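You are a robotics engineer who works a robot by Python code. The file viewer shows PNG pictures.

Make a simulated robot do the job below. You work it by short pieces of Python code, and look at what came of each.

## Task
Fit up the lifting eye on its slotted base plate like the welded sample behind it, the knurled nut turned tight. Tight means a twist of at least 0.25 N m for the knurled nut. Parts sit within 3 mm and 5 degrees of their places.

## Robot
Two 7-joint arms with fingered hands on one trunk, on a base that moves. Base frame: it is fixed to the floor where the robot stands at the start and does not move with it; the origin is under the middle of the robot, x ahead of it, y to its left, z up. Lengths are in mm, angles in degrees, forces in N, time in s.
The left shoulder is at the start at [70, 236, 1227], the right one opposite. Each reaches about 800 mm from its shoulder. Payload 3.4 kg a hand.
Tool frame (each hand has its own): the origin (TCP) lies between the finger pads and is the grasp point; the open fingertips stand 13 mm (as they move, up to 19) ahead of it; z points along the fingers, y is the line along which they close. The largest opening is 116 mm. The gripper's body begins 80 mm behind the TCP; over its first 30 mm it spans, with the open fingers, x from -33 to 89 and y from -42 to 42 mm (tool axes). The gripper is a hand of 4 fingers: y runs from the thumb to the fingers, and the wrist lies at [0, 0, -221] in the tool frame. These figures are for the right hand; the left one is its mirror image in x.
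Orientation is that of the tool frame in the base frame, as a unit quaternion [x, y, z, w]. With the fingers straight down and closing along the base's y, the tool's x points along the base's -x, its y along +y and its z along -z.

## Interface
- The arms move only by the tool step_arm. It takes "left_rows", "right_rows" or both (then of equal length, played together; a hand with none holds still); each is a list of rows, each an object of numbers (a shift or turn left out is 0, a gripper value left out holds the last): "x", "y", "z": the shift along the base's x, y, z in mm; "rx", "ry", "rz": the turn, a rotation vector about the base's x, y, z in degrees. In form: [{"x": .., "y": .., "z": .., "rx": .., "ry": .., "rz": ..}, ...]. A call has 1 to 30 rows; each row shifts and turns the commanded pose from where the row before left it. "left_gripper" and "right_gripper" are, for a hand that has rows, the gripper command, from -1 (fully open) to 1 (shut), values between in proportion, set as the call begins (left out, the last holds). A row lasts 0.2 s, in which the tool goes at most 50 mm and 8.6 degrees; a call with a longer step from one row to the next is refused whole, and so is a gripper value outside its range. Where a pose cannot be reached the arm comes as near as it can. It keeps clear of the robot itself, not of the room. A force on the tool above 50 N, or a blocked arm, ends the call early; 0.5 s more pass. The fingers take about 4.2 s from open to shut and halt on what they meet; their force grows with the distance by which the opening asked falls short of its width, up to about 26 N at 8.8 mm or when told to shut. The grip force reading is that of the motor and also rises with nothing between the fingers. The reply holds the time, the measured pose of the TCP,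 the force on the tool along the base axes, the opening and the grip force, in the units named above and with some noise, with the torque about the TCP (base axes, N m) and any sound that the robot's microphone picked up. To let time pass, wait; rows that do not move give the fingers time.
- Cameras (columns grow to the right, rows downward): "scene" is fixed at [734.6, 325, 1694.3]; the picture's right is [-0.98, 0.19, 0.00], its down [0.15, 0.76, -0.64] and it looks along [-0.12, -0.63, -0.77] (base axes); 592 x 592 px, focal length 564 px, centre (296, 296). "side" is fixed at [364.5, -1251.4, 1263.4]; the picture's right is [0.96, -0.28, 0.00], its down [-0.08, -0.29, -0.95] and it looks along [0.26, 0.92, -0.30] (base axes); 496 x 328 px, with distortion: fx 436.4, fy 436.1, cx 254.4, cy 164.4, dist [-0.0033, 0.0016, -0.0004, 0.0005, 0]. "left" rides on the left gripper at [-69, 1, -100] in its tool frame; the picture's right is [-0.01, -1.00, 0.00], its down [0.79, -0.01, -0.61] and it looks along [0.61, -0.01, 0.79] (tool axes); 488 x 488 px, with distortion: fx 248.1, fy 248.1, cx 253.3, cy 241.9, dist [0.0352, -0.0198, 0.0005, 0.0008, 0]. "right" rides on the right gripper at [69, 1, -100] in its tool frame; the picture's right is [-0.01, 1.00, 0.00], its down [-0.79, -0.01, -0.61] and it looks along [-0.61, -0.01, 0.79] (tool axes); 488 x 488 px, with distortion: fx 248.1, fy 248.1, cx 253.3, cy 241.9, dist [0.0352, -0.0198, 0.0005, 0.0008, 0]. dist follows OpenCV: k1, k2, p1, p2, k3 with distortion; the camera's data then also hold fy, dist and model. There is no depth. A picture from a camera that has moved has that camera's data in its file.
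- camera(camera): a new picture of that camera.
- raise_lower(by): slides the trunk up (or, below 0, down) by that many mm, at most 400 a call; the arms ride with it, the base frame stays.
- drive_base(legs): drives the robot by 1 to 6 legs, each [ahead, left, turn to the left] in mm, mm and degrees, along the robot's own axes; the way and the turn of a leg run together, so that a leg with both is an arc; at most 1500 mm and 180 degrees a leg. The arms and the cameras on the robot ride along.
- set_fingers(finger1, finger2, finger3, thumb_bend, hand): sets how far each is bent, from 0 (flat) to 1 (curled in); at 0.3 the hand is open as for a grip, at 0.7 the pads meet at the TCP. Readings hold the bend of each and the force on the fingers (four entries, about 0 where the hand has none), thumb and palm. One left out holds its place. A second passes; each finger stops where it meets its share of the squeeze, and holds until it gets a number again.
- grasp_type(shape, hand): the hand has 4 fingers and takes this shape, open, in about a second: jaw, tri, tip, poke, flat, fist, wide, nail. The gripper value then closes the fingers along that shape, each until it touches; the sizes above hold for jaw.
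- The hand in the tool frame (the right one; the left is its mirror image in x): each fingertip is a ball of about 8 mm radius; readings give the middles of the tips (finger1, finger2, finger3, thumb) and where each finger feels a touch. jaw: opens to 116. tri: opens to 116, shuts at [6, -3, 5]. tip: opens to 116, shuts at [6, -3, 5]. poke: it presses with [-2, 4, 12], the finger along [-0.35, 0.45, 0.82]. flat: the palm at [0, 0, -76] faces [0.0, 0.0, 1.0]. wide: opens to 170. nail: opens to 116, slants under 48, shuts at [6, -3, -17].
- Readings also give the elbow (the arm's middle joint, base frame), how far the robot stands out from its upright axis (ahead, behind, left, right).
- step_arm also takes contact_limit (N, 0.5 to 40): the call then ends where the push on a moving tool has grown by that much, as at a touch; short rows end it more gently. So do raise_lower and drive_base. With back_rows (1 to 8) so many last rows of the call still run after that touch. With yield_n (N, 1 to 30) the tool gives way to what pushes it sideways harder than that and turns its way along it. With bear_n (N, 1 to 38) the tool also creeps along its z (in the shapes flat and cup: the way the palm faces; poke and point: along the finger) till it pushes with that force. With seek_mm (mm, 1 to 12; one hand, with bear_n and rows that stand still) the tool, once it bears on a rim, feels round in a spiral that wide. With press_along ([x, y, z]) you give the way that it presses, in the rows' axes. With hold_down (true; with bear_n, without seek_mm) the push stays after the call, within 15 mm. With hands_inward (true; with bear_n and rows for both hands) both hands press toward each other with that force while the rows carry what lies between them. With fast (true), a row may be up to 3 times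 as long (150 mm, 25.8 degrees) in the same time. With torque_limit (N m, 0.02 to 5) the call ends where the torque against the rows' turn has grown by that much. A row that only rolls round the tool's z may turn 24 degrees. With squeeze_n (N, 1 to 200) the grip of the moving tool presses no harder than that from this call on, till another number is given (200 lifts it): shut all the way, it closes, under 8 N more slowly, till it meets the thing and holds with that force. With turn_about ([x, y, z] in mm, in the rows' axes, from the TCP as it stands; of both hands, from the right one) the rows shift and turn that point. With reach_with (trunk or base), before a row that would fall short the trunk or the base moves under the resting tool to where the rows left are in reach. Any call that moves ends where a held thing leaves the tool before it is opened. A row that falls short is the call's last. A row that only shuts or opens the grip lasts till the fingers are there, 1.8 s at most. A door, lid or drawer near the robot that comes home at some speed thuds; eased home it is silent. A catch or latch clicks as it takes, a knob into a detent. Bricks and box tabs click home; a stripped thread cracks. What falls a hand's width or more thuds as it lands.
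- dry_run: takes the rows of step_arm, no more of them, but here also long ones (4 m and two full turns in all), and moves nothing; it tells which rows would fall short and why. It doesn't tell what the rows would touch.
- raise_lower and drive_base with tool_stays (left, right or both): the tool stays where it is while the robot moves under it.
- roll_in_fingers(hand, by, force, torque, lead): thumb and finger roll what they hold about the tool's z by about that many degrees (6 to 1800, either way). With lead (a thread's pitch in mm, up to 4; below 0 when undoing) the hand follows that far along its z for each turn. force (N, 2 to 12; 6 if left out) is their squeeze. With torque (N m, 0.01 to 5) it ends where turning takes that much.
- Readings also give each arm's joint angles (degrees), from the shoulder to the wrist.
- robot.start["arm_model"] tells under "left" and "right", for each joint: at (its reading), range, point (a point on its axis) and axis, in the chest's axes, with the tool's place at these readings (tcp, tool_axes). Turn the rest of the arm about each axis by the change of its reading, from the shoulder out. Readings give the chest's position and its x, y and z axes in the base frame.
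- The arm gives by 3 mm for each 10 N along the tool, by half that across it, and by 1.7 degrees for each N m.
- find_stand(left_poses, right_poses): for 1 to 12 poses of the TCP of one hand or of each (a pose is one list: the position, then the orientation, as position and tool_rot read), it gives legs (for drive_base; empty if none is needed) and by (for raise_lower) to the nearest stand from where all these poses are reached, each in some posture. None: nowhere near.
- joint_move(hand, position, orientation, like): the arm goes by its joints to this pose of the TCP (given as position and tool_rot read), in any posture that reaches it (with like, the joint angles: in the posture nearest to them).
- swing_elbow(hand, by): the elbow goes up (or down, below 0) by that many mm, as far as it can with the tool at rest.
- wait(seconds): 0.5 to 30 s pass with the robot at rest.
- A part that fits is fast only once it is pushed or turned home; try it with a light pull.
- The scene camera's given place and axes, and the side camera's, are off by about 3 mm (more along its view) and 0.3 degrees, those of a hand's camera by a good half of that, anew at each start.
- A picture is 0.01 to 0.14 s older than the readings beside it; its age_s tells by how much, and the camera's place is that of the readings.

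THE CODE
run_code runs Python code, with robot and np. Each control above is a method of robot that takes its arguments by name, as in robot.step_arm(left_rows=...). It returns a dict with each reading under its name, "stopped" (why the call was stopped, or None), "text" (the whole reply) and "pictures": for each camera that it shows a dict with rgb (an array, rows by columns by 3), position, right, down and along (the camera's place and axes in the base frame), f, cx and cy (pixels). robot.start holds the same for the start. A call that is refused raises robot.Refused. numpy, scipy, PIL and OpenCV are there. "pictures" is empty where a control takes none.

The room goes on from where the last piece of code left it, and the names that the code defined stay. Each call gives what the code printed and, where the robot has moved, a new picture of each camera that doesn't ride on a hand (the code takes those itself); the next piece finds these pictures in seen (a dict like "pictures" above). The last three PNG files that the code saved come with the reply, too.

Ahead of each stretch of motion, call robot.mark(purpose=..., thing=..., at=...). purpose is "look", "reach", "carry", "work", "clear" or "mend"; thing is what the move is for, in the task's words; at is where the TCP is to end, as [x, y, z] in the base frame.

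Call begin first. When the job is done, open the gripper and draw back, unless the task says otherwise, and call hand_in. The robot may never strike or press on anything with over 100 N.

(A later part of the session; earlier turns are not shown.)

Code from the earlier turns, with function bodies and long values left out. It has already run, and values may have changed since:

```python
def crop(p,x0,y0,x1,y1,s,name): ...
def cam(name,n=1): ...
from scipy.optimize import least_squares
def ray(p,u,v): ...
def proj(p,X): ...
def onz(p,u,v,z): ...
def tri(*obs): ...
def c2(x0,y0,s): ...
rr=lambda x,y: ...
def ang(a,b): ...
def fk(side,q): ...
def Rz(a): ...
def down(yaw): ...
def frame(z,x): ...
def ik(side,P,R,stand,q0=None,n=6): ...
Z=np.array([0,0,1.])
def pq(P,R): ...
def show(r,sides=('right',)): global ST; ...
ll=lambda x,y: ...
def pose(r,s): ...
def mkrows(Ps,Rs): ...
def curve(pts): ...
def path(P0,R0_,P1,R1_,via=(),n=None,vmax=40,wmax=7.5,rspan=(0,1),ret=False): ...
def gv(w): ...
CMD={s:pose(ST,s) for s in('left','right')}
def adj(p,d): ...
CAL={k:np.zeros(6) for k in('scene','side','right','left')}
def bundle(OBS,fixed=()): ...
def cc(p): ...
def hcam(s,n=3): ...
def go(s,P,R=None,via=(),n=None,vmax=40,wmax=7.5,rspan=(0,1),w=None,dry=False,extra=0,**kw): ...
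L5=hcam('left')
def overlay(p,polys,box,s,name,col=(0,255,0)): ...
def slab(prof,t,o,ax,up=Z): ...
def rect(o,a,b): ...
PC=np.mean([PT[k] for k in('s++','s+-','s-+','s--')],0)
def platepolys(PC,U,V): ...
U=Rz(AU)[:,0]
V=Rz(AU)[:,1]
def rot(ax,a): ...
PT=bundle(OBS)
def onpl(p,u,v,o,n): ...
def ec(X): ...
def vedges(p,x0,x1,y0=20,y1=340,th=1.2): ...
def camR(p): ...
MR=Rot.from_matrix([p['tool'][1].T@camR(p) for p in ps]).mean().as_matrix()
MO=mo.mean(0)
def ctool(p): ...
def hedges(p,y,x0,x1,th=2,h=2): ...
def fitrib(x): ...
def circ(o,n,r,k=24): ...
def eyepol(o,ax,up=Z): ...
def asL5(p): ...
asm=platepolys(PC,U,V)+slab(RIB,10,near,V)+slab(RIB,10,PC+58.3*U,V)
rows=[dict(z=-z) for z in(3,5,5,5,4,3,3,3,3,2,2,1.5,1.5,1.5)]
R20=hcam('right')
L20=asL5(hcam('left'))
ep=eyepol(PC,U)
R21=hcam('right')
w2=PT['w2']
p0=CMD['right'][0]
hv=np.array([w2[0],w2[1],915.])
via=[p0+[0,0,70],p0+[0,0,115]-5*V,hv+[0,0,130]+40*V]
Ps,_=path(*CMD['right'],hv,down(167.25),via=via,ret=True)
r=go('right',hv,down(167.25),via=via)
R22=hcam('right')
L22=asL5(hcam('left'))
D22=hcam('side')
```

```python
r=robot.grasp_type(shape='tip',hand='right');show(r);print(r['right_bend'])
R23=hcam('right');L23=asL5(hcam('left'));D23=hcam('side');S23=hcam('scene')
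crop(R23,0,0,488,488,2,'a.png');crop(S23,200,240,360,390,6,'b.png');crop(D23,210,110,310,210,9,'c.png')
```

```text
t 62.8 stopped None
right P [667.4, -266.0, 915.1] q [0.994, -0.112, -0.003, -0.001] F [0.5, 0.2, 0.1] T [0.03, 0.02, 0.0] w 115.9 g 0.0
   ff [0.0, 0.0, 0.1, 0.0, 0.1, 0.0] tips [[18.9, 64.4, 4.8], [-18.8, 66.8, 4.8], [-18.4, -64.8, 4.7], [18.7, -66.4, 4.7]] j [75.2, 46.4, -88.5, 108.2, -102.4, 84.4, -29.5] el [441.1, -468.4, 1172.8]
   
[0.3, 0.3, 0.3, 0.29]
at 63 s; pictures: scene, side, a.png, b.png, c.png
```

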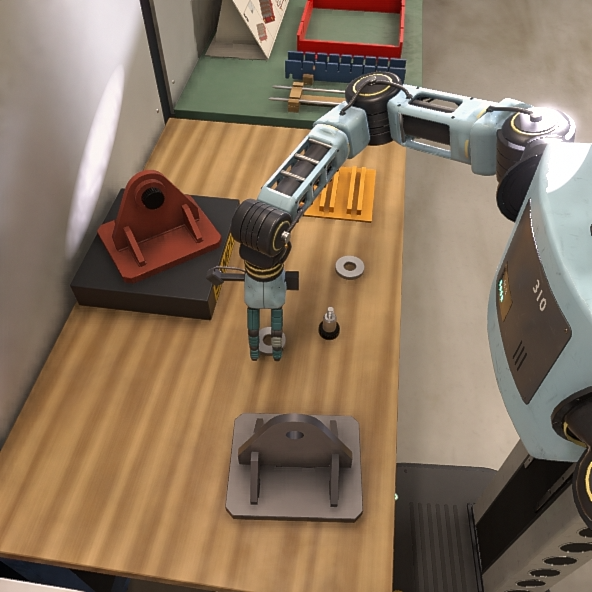

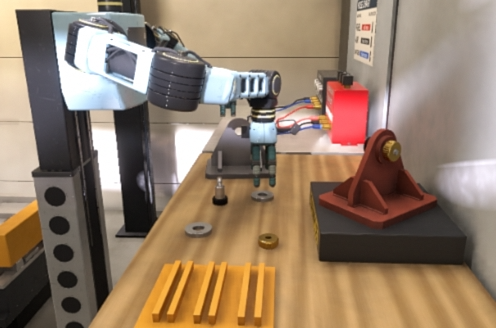

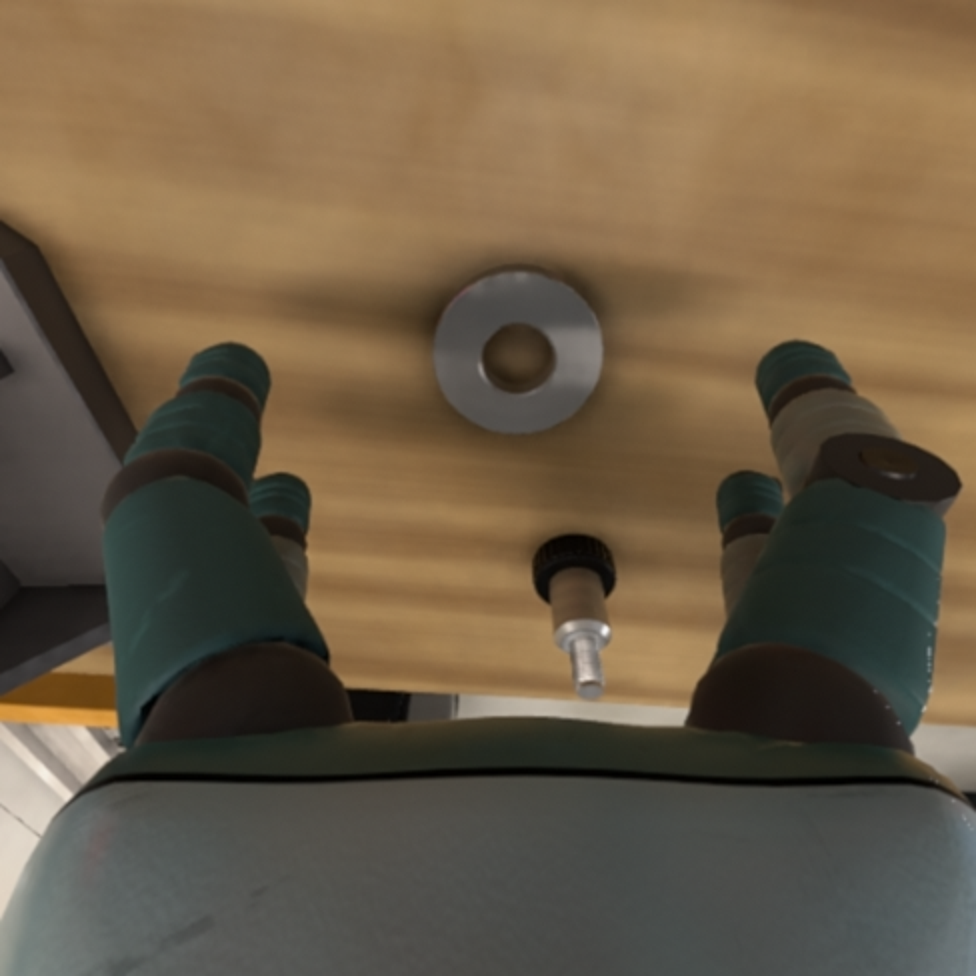

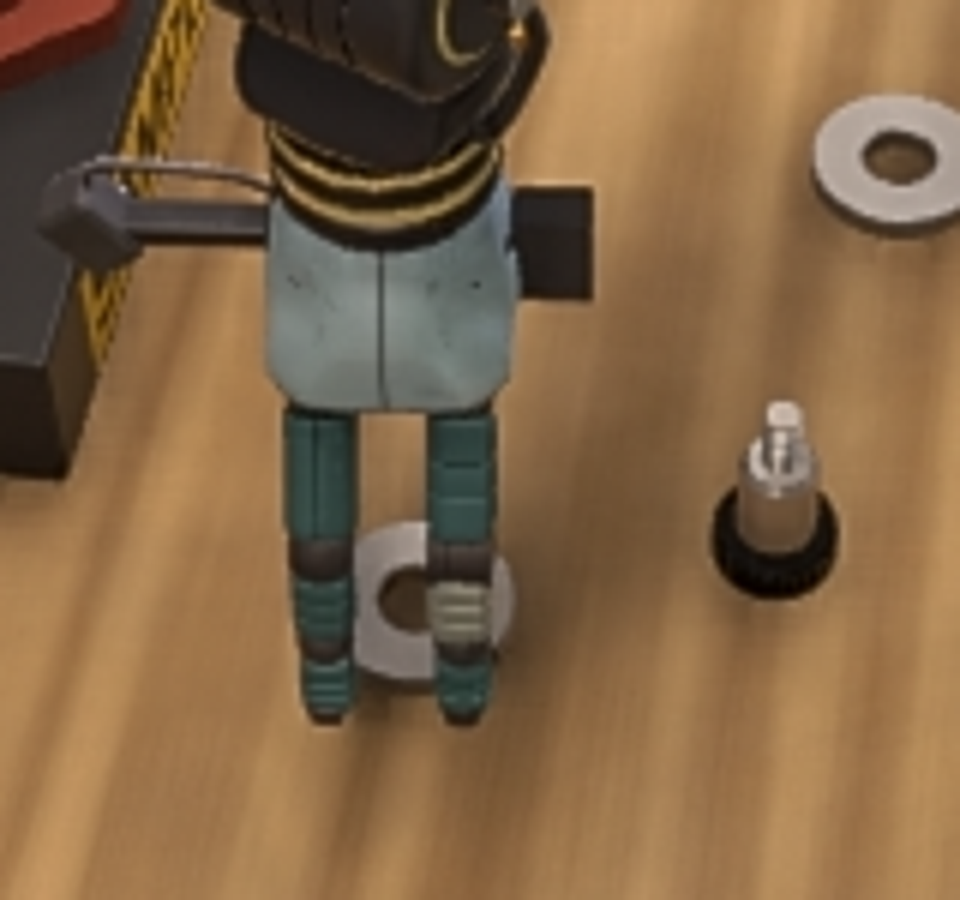

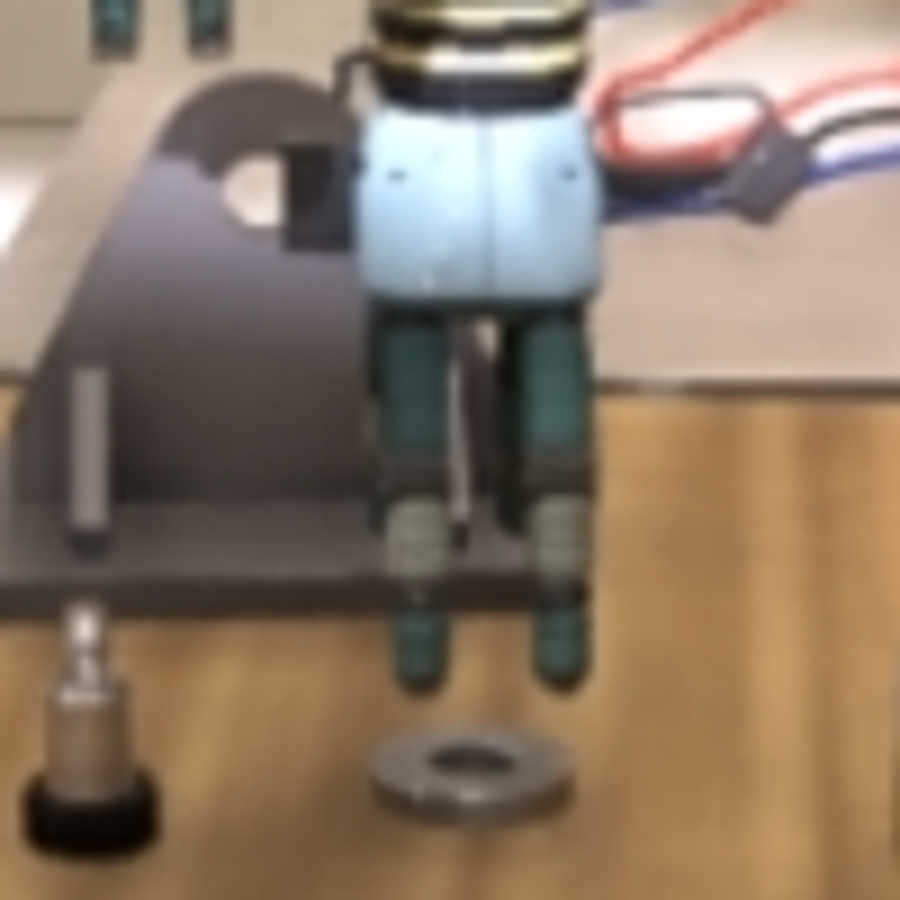

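```python
h22=c2(80,20,3)
w2m=onz(cc(R22),*h22(535.5,472),858.3);print(w2m,w2m-ctool(R22)[0],ctool(R22)[0]-hv,ctool(R23)[0]-hv)
r=go('right',[w2[0]+.2,w2[1]-1.5,880],w=66,n=6)
R24=hcam('right');crop(R24,80,20,440,360,3,'a.png');print(r['right_bend'])
```

```text
[ 667.86 -268.46  858.3 ] [  0.65  -1.51 -57.97] [0.32 1.28 1.27] [2.98 0.74 1.26]
t 64.7 stopped None
right P [667.8, -268.4, 879.7] q [0.994, -0.112, -0.003, -0.001] F [-0.1, 0.3, -0.6] T [-0.03, -0.02, 0.03] w 65.9 g 0.0
   ff [0.0, 0.1, 0.0, 0.0, 0.0, 0.1] tips [[18.3, 39.7, 5.2], [-19.2, 40.3, 4.5], [-19.3, -40.6, 4.5], [19.5, -41.6, 5.1]] j [71.7, 45.5, -90.6, 105.5, -105.9, 80.4, -30.5] el [442.4, -466.5, 1159.9]
   right joints allow a turn about the tool's z of: [210.0, -140.0]
   err [ 0.72  1.33 -0.3 ] [ 0.15  0.33 -0.11]
[0.48, 0.47, 0.48, 0.47]
at 65 s; pictures: scene, side, a.png
```

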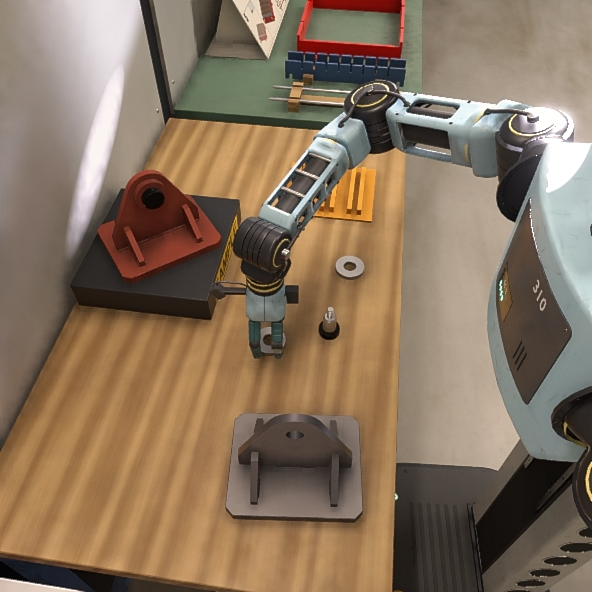

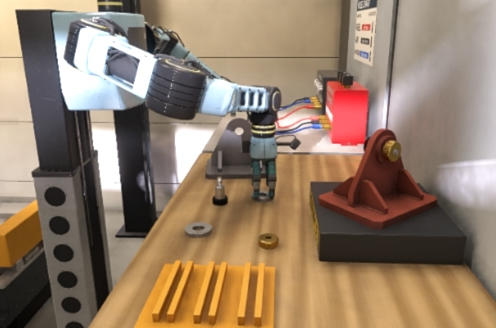

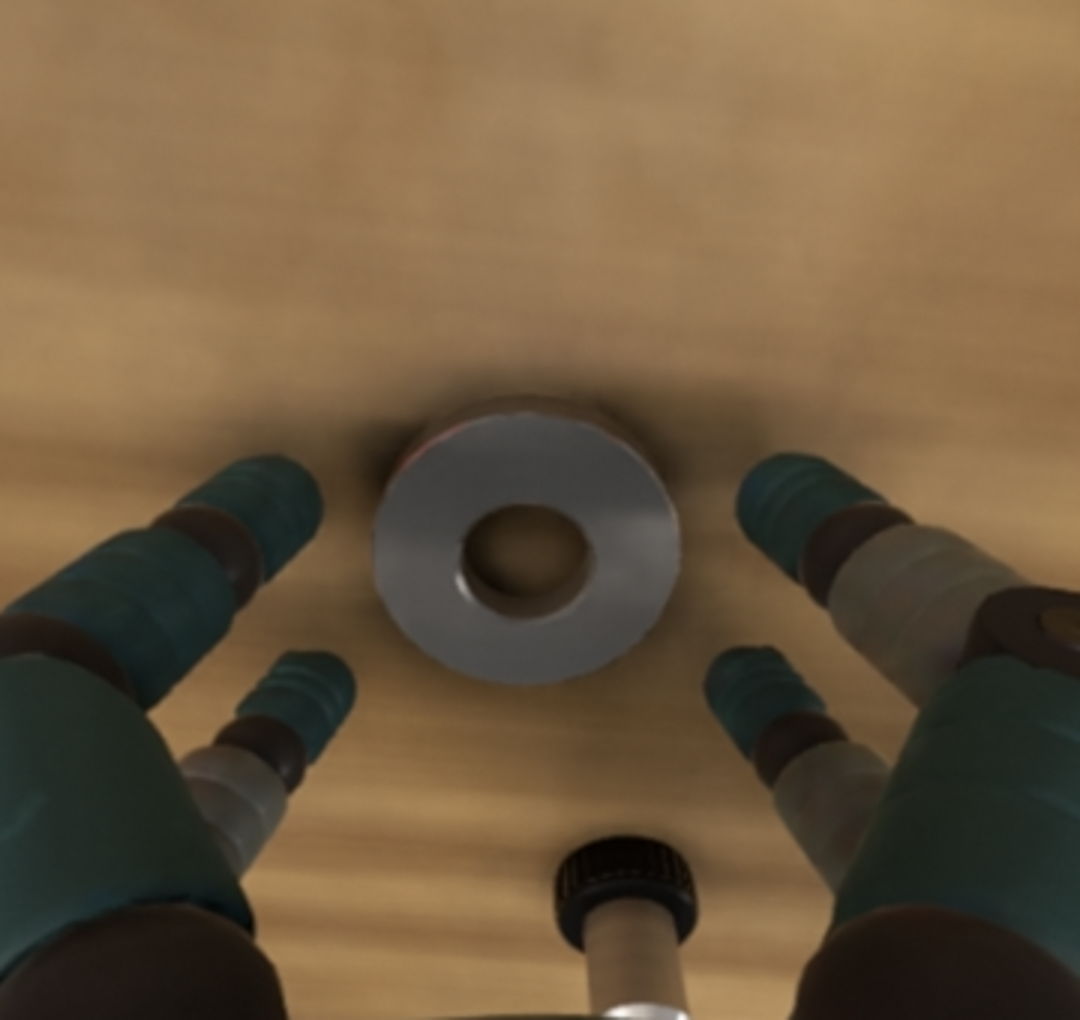

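```python
def tcam(p,side='right'):
    q=dict(p); q['position']=MO.copy(); q['right'],q['down'],q['along']=MR.T; return adj(q,CAL[side])
print('ring in tool',onz(tcam(R24),*h22(527,563),21.8))
r=robot.step_arm(right_rows=[dict(z=-z) for z in(4,4,4,2,2,1.5,1.5,1.5,1.5)],contact_limit=2.5,right_gripper=gv(58));show(r)
R25=hcam('right');crop(R25,80,20,440,360,3,'a.png');print(ctool(R25)[0])
if r['stopped']:
    r=robot.step_arm(right_rows=[dict(z=0)]*5,right_gripper=1,squeeze_n=9,bear_n=3);show(r)
    R26=hcam('right');crop(R26,80,20,440,360,3,'b.png');print(ctool(R26)[0])
```

```text
ring in tool [-1.69 -0.71 21.8 ]
t 66.8 stopped stopped in row 8 (right hand): the force on the tool changed by as much as was asked; the commanded pose now lies on the row's line, as far along as the tool got
right P [667.1, -268.4, 864.1] q [0.994, -0.112, -0.003, 0.0] F [-0.9, 0.6, 2.0] T [-0.07, 0.0, -0.01] w 58.0 g 0.1
   ff [1.1, 0.4, 0.1, 0.1, 0.0, 0.0] tips [[18.6, 37.2, 4.3], [-18.9, 36.4, 5.8], [-19.2, -36.8, 4.7], [19.0, -37.0, 5.0]] j [70.3, 44.9, -91.4, 104.2, -107.4, 78.8, -30.7] el [442.7, -467.9, 1150.6]
   right_touch: [[20.5, 39.6, 13.1], [-15.1, 41.1, 13.9], -, -] | right joints allow a turn about the tool's z of: [210.0, -140.0] | stopped in row 8 (right hand): the force on the tool changed by as much as was asked; the commanded pose now lies on the row's line, as far along as the tool got
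[ 668.25 -269.82  863.23]
t 69.0 stopped None
right P [666.6, -268.7, 864.0] q [0.994, -0.113, -0.003, 0.001] F [0.5, -0.6, 2.6] T [-0.11, -0.01, -0.03] w 41.0 g 9.1
   ff [9.2, 8.8, 7.5, 0.0, 7.5, 0.2] tips [[18.9, 29.2, 4.5], [-19.2, 27.9, 4.7], [-18.7, -28.6, 4.0], [19.8, -27.6, 3.7]] j [70.3, 44.8, -91.4, 104.2, -107.5, 79.0, -30.6] el [442.7, -467.9, 1150.6]
   left_mean force: [0.22, 0.06, -0.02] | right_mean force: [-0.13, -1.18, 2.63] | right_touch: [[17.4, 24.9, 6.3], [-14.7, 24.6, 6.0], [-15.9, -23.2, 3.9], [15.8, -22.9, 4.1]] | right joints allow a turn about the tool's z of: [210.0, -140.0]
[ 667.47 -269.49  863.96]
at 69 s; pictures: scene, side, a.png, b.png
```

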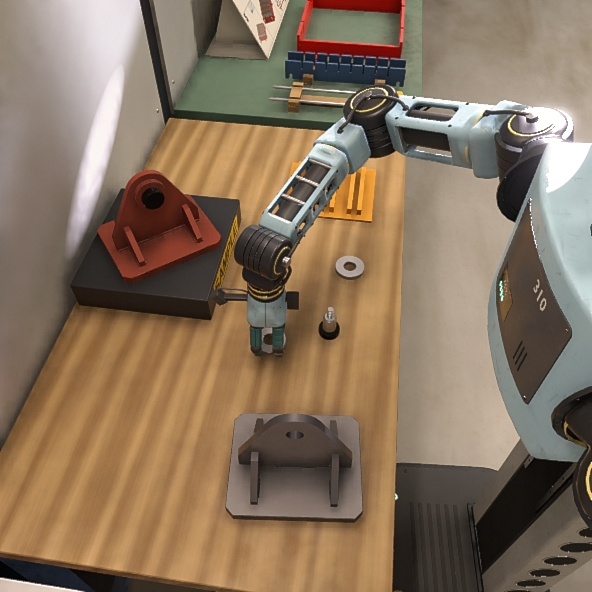

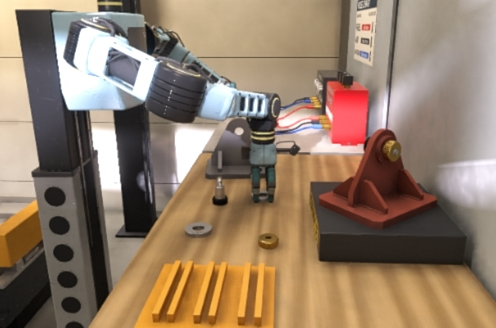

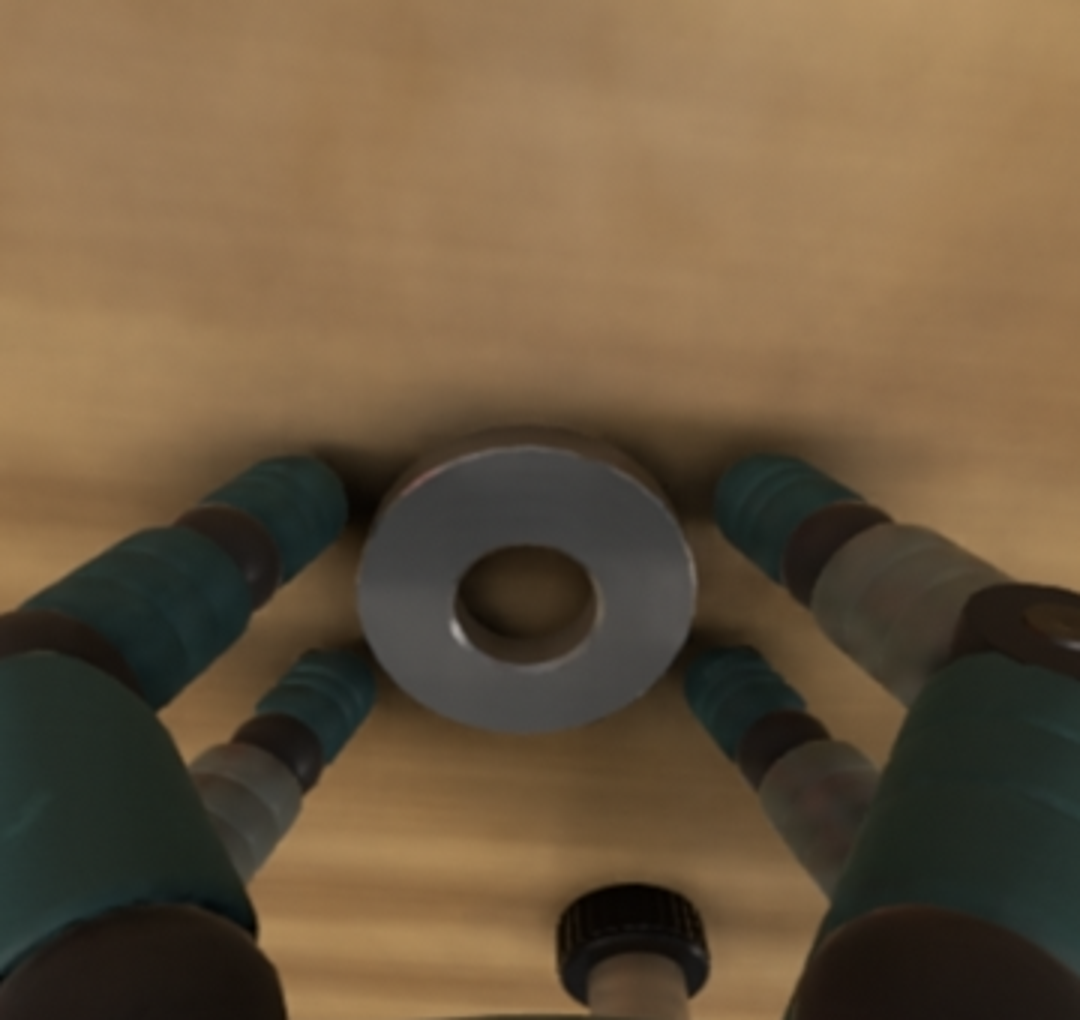

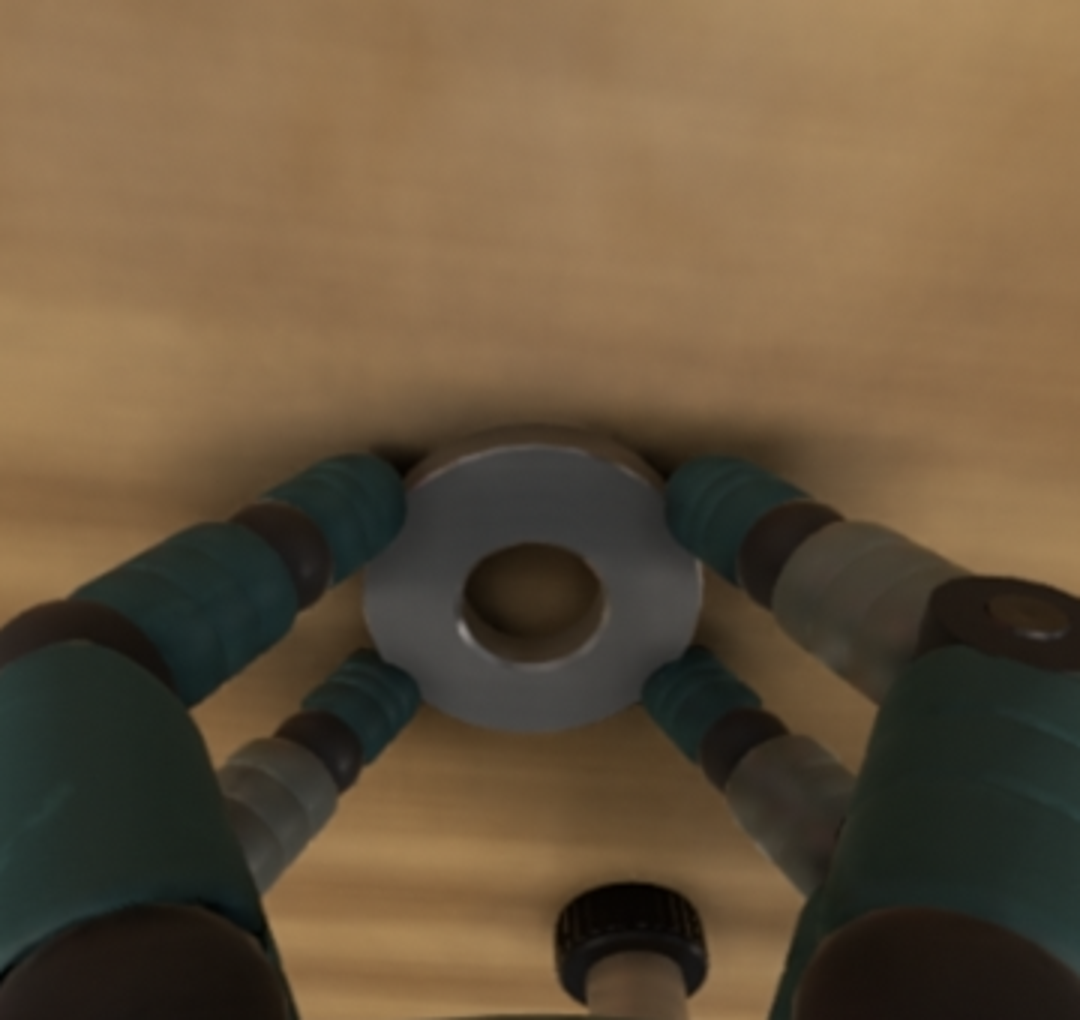

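```python
pin=PT['pin']
robot.mark(purpose='carry',thing='first ring, onto the pin',at=[float(pin[0]),float(pin[1]),878])
CMD['right']=(np.array([667.3,-269.1,863.2]),down(167.25))
r=go('right',CMD['right'][0]+[0,0,9],n=2)
R27=hcam('right');crop(R27,80,20,440,360,3,'a.png')
a,b=vedges(R26,253,262,255,270,3),vedges(R27,253,262,255,270,3);print(a,b)
if not r['stopped'] and a and b and abs(a[0]-b[0])<1.5:
    p0=CMD['right'][0];tg=np.array([pin[0],pin[1]-.3,938])
    r=go('right',tg,via=[p0+[0,0,40],p0+[-25,0,82],tg+[15,0,14]],vmax=25)
    R28=hcam('right');D28=hcam('side');crop(R28,150,120,370,320,5,'b.png');crop(D28,185,140,255,210,12,'c.png');print(ctool(R28)[0]-tg)
```

```text
t 69.9 stopped None
right P [666.4, -268.5, 869.9] q [0.994, -0.113, -0.002, -0.002] F [-0.8, -0.2, -2.2] T [-0.01, 0.02, -0.01] w 41.0 g 9.1
   ff [7.6, 7.8, 7.5, 0.0, 7.6, 0.1] tips [[18.9, 29.2, 4.5], [-19.2, 27.9, 4.7], [-18.7, -28.6, 4.0], [19.8, -27.6, 3.7]] j [70.8, 45.3, -90.9, 105.0, -106.8, 79.5, -30.5] el [439.5, -467.4, 1156.5]
   right_touch: [[16.2, 24.1, 3.4], [-15.4, 24.2, 5.4], [-16.3, -23.3, 4.2], [15.7, -23.3, 3.6]] | right joints allow a turn about the tool's z of: [210.0, -140.0]
   err [-0.9  0.6 -2.3] [ 0.25  0.2  -0.22]
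[263.71] [263.52, 268.61]
t 72.2 stopped None
right P [555.5, -270.9, 937.0] q [0.994, -0.113, -0.002, -0.002] F [-0.6, -0.3, -2.3] T [-0.02, 0.02, -0.01] w 40.7 g 9.8
   ff [7.5, 8.0, 7.2, 0.0, 7.6, 0.0] tips [[18.9, 29.2, 4.5], [-19.2, 27.9, 4.7], [-18.7, -28.6, 4.0], [19.8, -27.6, 3.7]] j [72.8, 64.5, -87.1, 135.4, -104.0, 86.3, -20.7] el [365.6, -509.8, 1187.1]
   right_touch: [[16.7, 24.2, 4.4], [-15.1, 23.6, 4.9], [-16.7, -22.5, 4.4], [15.7, -22.9, 4.3]] | right joints allow a turn about the tool's z of: [190.0, -150.0]
   err [-1.06 -0.02 -1.  ] [ 0.25  0.2  -0.22]
[ 0.51 -1.83 -0.47]
at 72 s; pictures: scene, side, a.png, b.png, c.png
```

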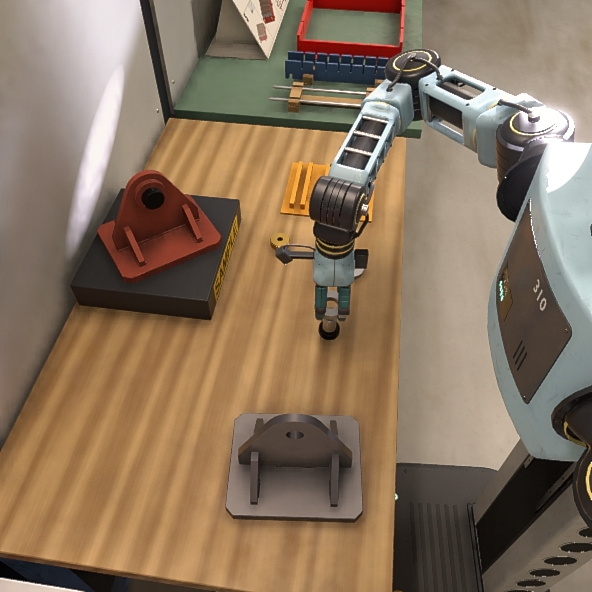

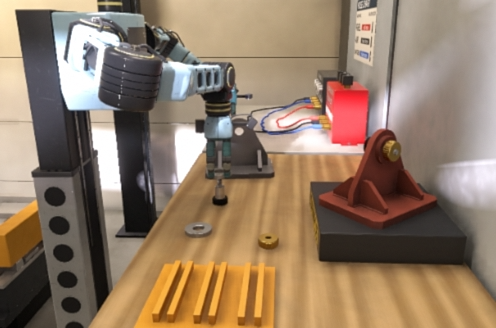

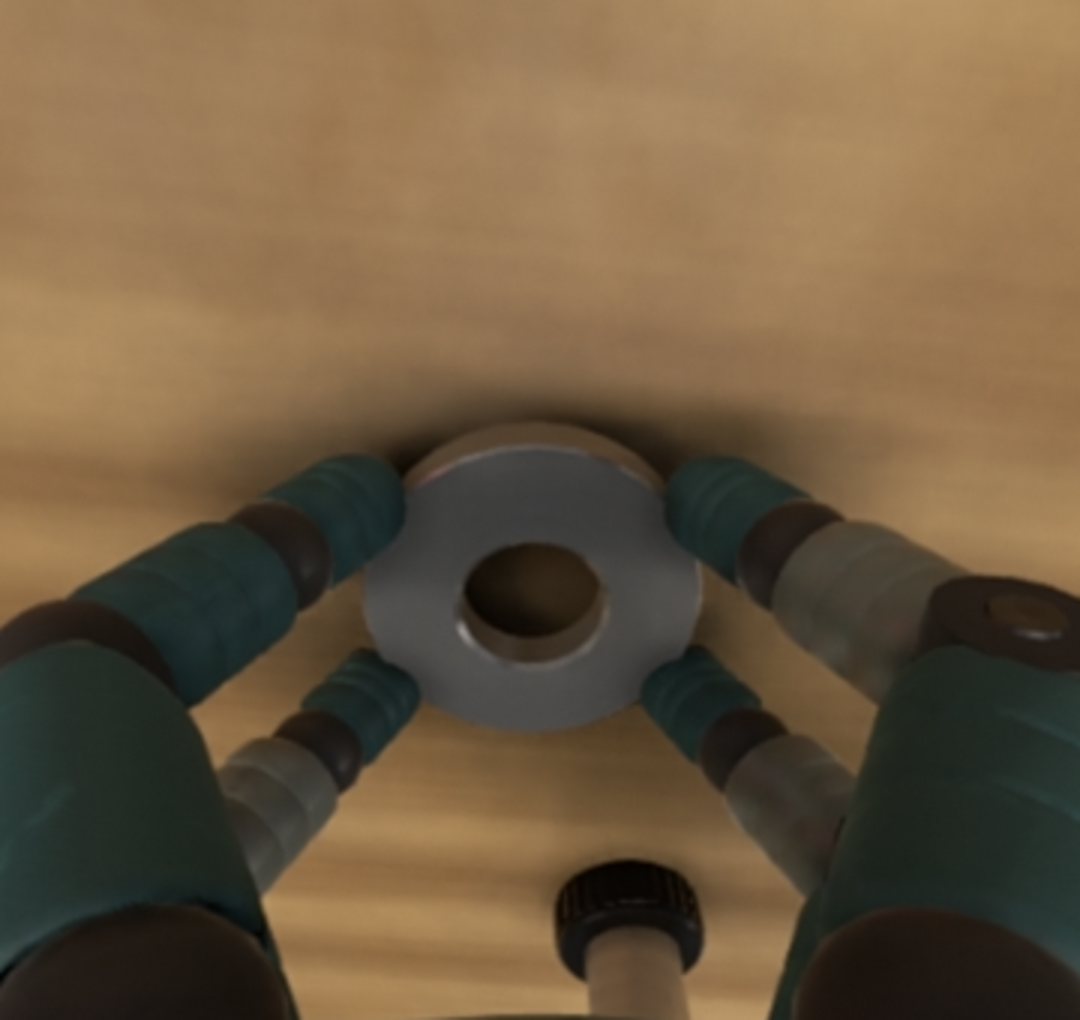

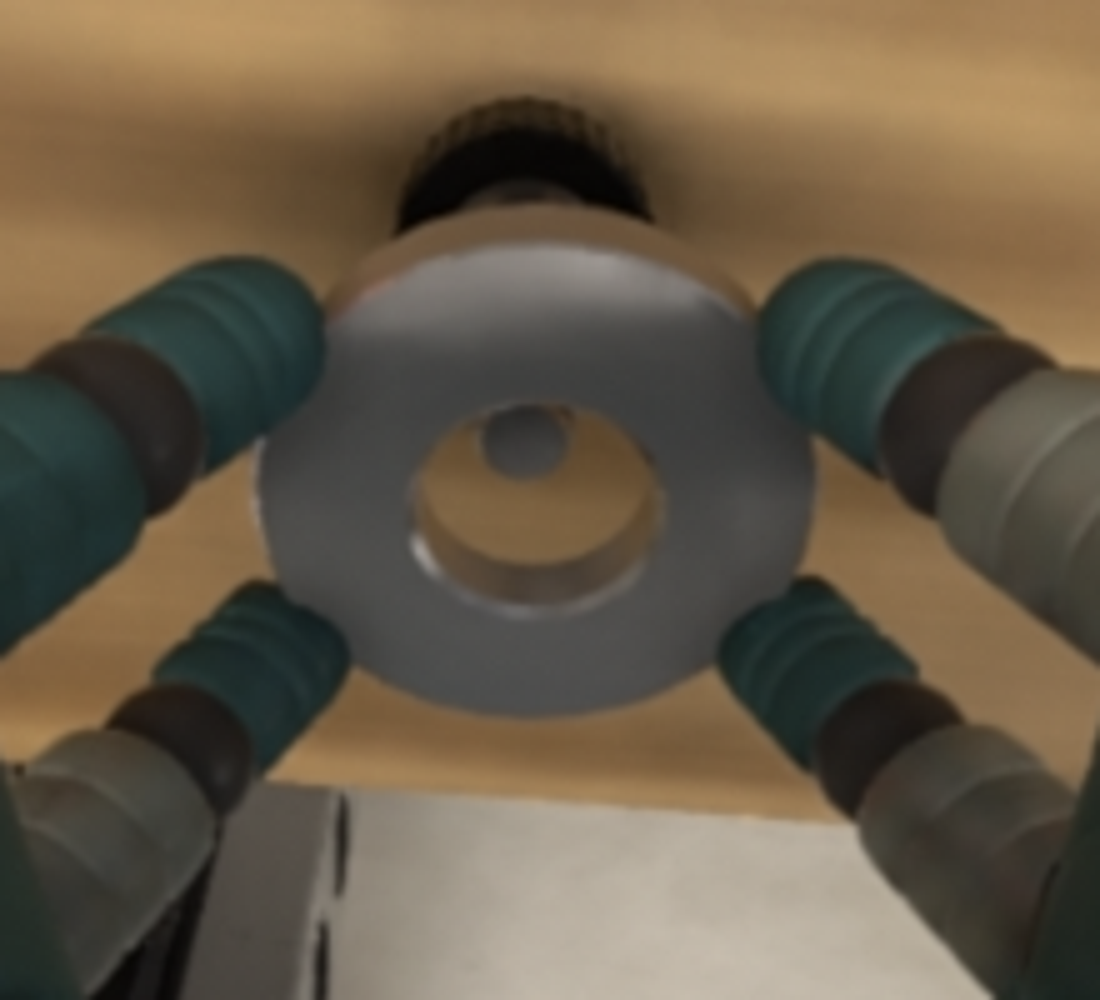

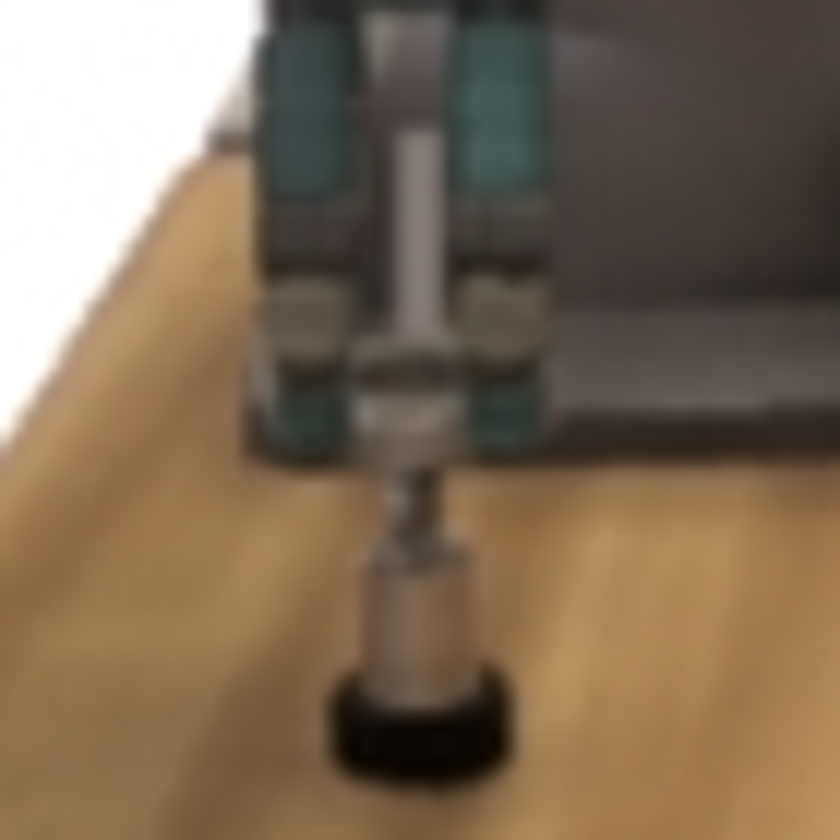

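```python
h28=c2(150,120,5);tq=tcam(R28)
def circfit(q,pts,o,n):
    X=[]
    for u,v in pts:
        a,d=ray(q,u,v);X.append(a+d*((np.array(o)-a)@n)/(d@n))
    X=np.array(X);m=X.mean(0)
    f=least_squares(lambda x:np.r_[np.linalg.norm(X-x[:3],axis=1)-x[3],10*(x[:3]-m)@n],[*m,10]);return f.x
ringo=circfit(tq,[h28(*a) for a in[(255,495),(819,490),(537,242),(537,718),(380,680),(690,676)]],[0,0,5.5],Z)
ringi=circfit(tq,[h28(*a) for a in[(409,510),(667,505),(537,402),(537,617)]],[0,0,5.5],Z)
tip=circfit(tq,[h28(*a) for a in[(481,443),(568,443),(524,479),(524,407)]],[0,0,937-916.7],Z)
print(ringo,ringi,tip)
print('head',circfit(tq,[h28(*a) for a in[(398,228),(653,215),(525,127),(440,162),(612,160)]],[0,0,937-864.3],Z))
for z in(850.3,864.3,889,891,893,916.7):print(z,(proj(cc(R22),[pin[0],pin[1],z])[0]+.5-[80,20])*3,(proj(cc(L5),[pin[0],pin[1],z])[0]+.5)*4)
crop(R22,255,255,320,355,10,'a.png');crop(L5,160,85,220,125,16,'b.png')
```

```text
[-1.21 -0.07  5.5  28.86] [-1.72  0.21  5.5  13.33] [-1.54 -1.15 20.3   4.8 ]
head [-1.64 -0.67 72.7  19.39]
850.3 [617.11 778.91] [693.61 418.65]
864.3 [621.68 812.12] [720.21 418.94]
889 [630.98 879.42] [767.11 419.43]
891 [631.81 885.44] [770.9  419.46]
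893 [632.66 891.55] [774.7 419.5]
916.7 [643.83 972.  ] [819.63 419.93]
at 72 s; pictures: a.png, b.png
```

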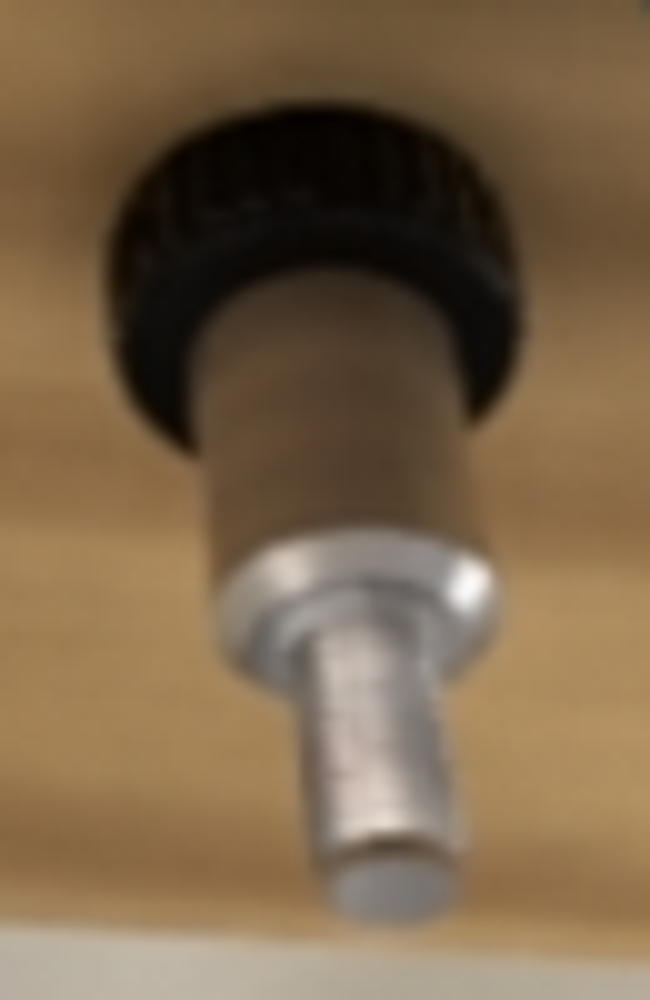

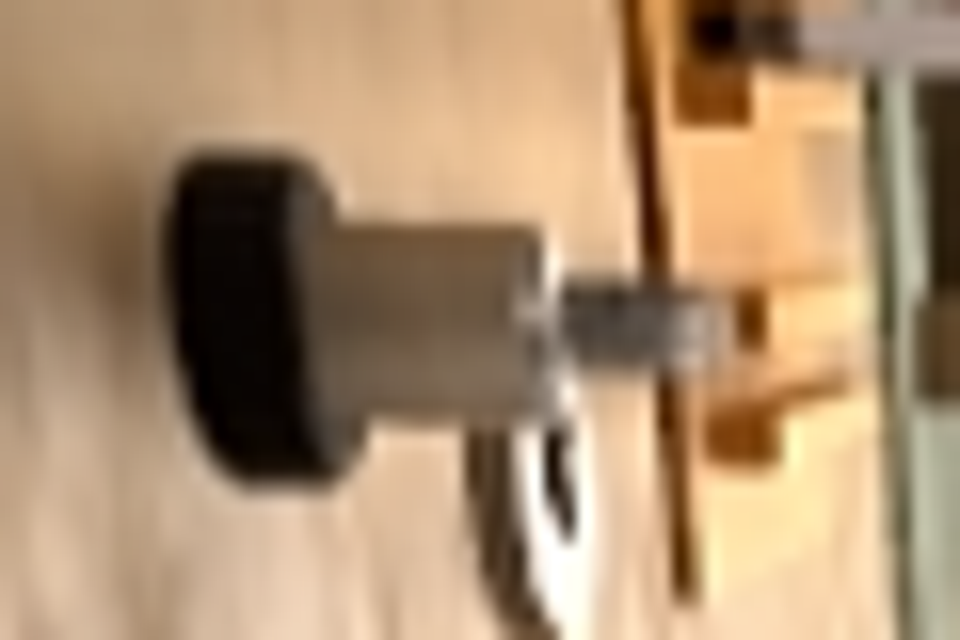

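```python
d=0.8*V
rows=[dict(x=float(d[0]),y=float(d[1]),z=-4)]+[dict(z=-z) for z in(5,5,5,5,4,4,4,5,5,4,3,2,2,1.5,1.5,1.5)]
r=robot.step_arm(right_rows=rows,contact_limit=3);show(r)
R29=hcam('right');D29=hcam('side');crop(R29,150,140,370,360,5,'b.png');crop(D29,185,150,255,220,12,'c.png');print(ctool(R29)[0])
```

```text
t 76.3 stopped stopped in row 17 (right hand): the force on the tool changed by as much as was asked; the commanded pose now lies on the row's line, as far along as the tool got
right P [555.5, -271.6, 879.0] q [0.994, -0.113, -0.002, -0.002] F [-0.4, 1.0, -0.9] T [0.0, -0.04, -0.01] w 41.2 g 8.8
   ff [8.4, 9.0, 8.5, 0.1, 9.5, 0.0] tips [[19.7, 28.3, 4.3], [-19.1, 28.2, 3.6], [-18.7, -28.6, 4.0], [19.8, -27.6, 3.7]] j [66.2, 62.3, -91.8, 131.0, -113.4, 80.2, -21.0] el [370.7, -503.7, 1164.6]
   right_touch: [[15.9, 22.7, 3.8], [-14.9, 24.0, 4.2], [-15.6, -23.0, 3.9], [15.4, -22.6, 3.7]] | right joints allow a turn about the tool's z of: [200.0, -150.0] | stopped in row 17 (right hand): the force on the tool changed by as much as was asked; the commanded pose now lies on the row's line, as far along as the tool got
[ 557.48 -270.85  879.17]
at 76 s; pictures: scene, side, b.png, c.png
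```

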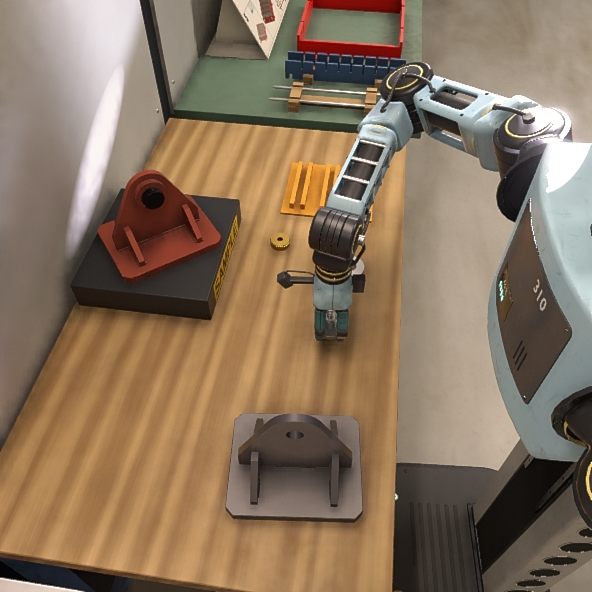

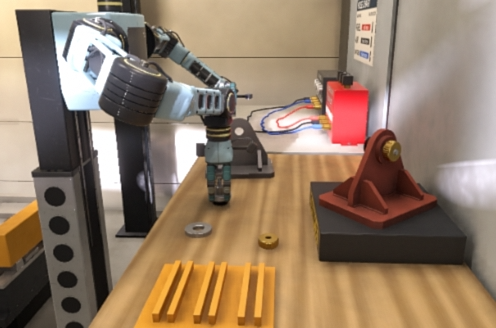

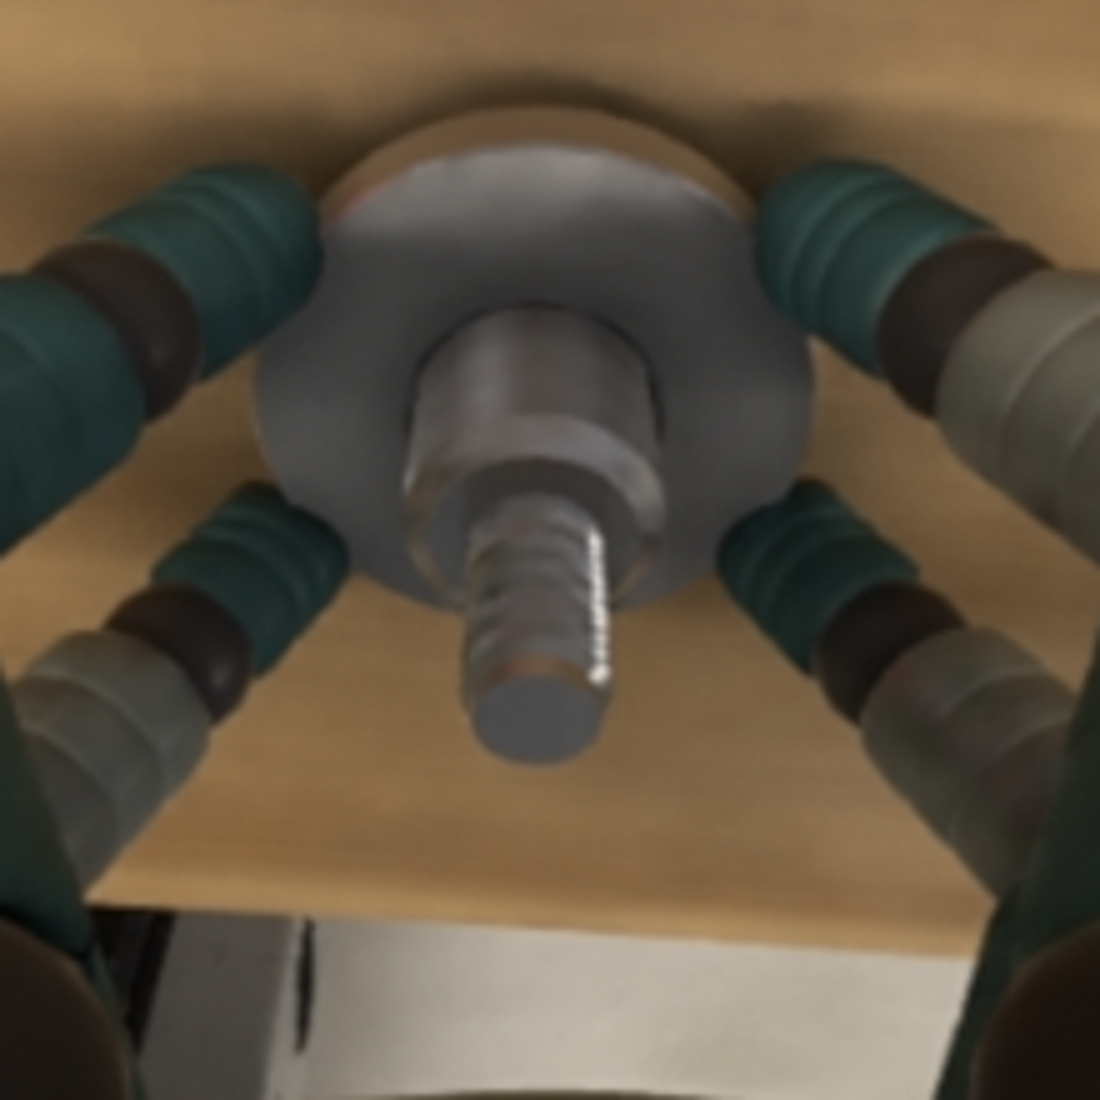

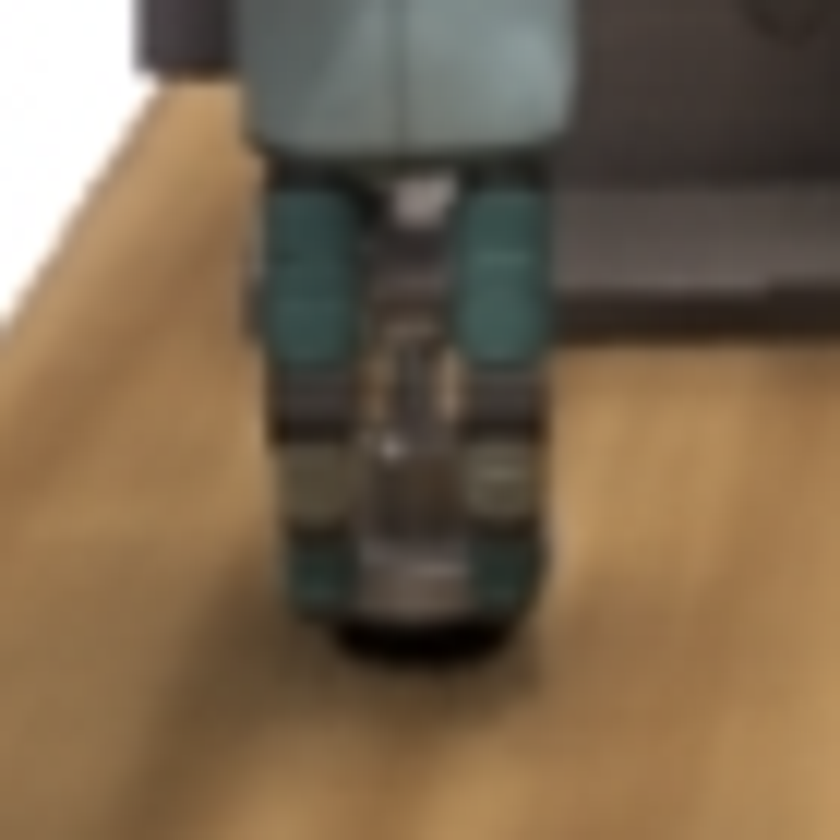

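```python
h29=c2(150,140,5)
print(circfit(tq,[h29(*a) for a in[(472,718),(604,718),(538,765),(538,672)]],[0,0,879-916.7],Z))
for z in(-10,-12,-14):print(circfit(tq,[h29(*a) for a in[(405,515),(666,515),(537,413),(450,438),(625,438)]],[0,0,z],Z))
CMD['right']=(np.array([556.7,-270.8,879.]),down(167.25));p0=CMD['right'][0];tg=p0-19*U+9.5*Z
robot.mark(purpose='reach',thing='pin with its ring',at=tg.tolist())
r=go('right',p0,n=1,w=52)
r=go('right',tg,via=[p0+11*Z],n=5)
R30=hcam('right');D30=hcam('side');crop(R30,150,90,370,310,5,'b.png');crop(D30,185,150,255,220,12,'c.png');print(ctool(R30)[0])
```

```text
[ -1.18  -0.26 -37.7    5.06]
[ -3.63  -0.16 -10.    12.41]
[ -2.07  -0.18 -12.    12.14]
[ -0.52  -0.2  -14.    11.87]
t 77.6 stopped None
right P [556.4, -270.8, 880.0] q [0.994, -0.113, -0.002, -0.002] F [-0.5, -0.2, -1.1] T [0.0, 0.02, -0.03] w 51.7 g 0.0
   ff [0.1, 0.1, 0.0, 0.0, 0.0, 0.0] tips [[19.4, 33.5, 4.2], [-19.5, 33.7, 4.3], [-18.6, -32.7, 5.1], [19.5, -33.8, 3.6]] j [66.1, 62.1, -91.9, 130.9, -113.5, 80.2, -20.9] el [369.3, -506.6, 1160.4]
   left_mean force: [0.18, -0.1, -0.02] | right_mean force: [0.01, -0.16, -0.24] | right joints allow a turn about the tool's z of: [200.0, -150.0]
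   err [-0.3  0.   1. ] [ 0.25  0.2  -0.22]
t 79.1 stopped None
right P [538.4, -263.8, 888.5] q [0.994, -0.113, -0.002, -0.002] F [0.0, 0.0, 0.4] T [-0.05, 0.02, -0.02] w 52.1 g 0.0
   ff [0.1, 0.1, 0.0, 0.0, 0.0, 0.1] tips [[19.5, 34.4, 3.9], [-17.7, 33.3, 5.6], [-18.6, -32.7, 5.1], [19.1, -33.1, 4.7]] j [66.1, 64.1, -91.6, 135.5, -113.8, 81.5, -18.6] el [359.8, -508.1, 1168.3]
   right joints allow a turn about the tool's z of: [190.0, -150.0]
   err [0.23 2.81 0.  ] [ 0.25  0.2  -0.22]
[ 539.7  -265.68  888.78]
at 79 s; pictures: scene, side, b.png, c.png
```

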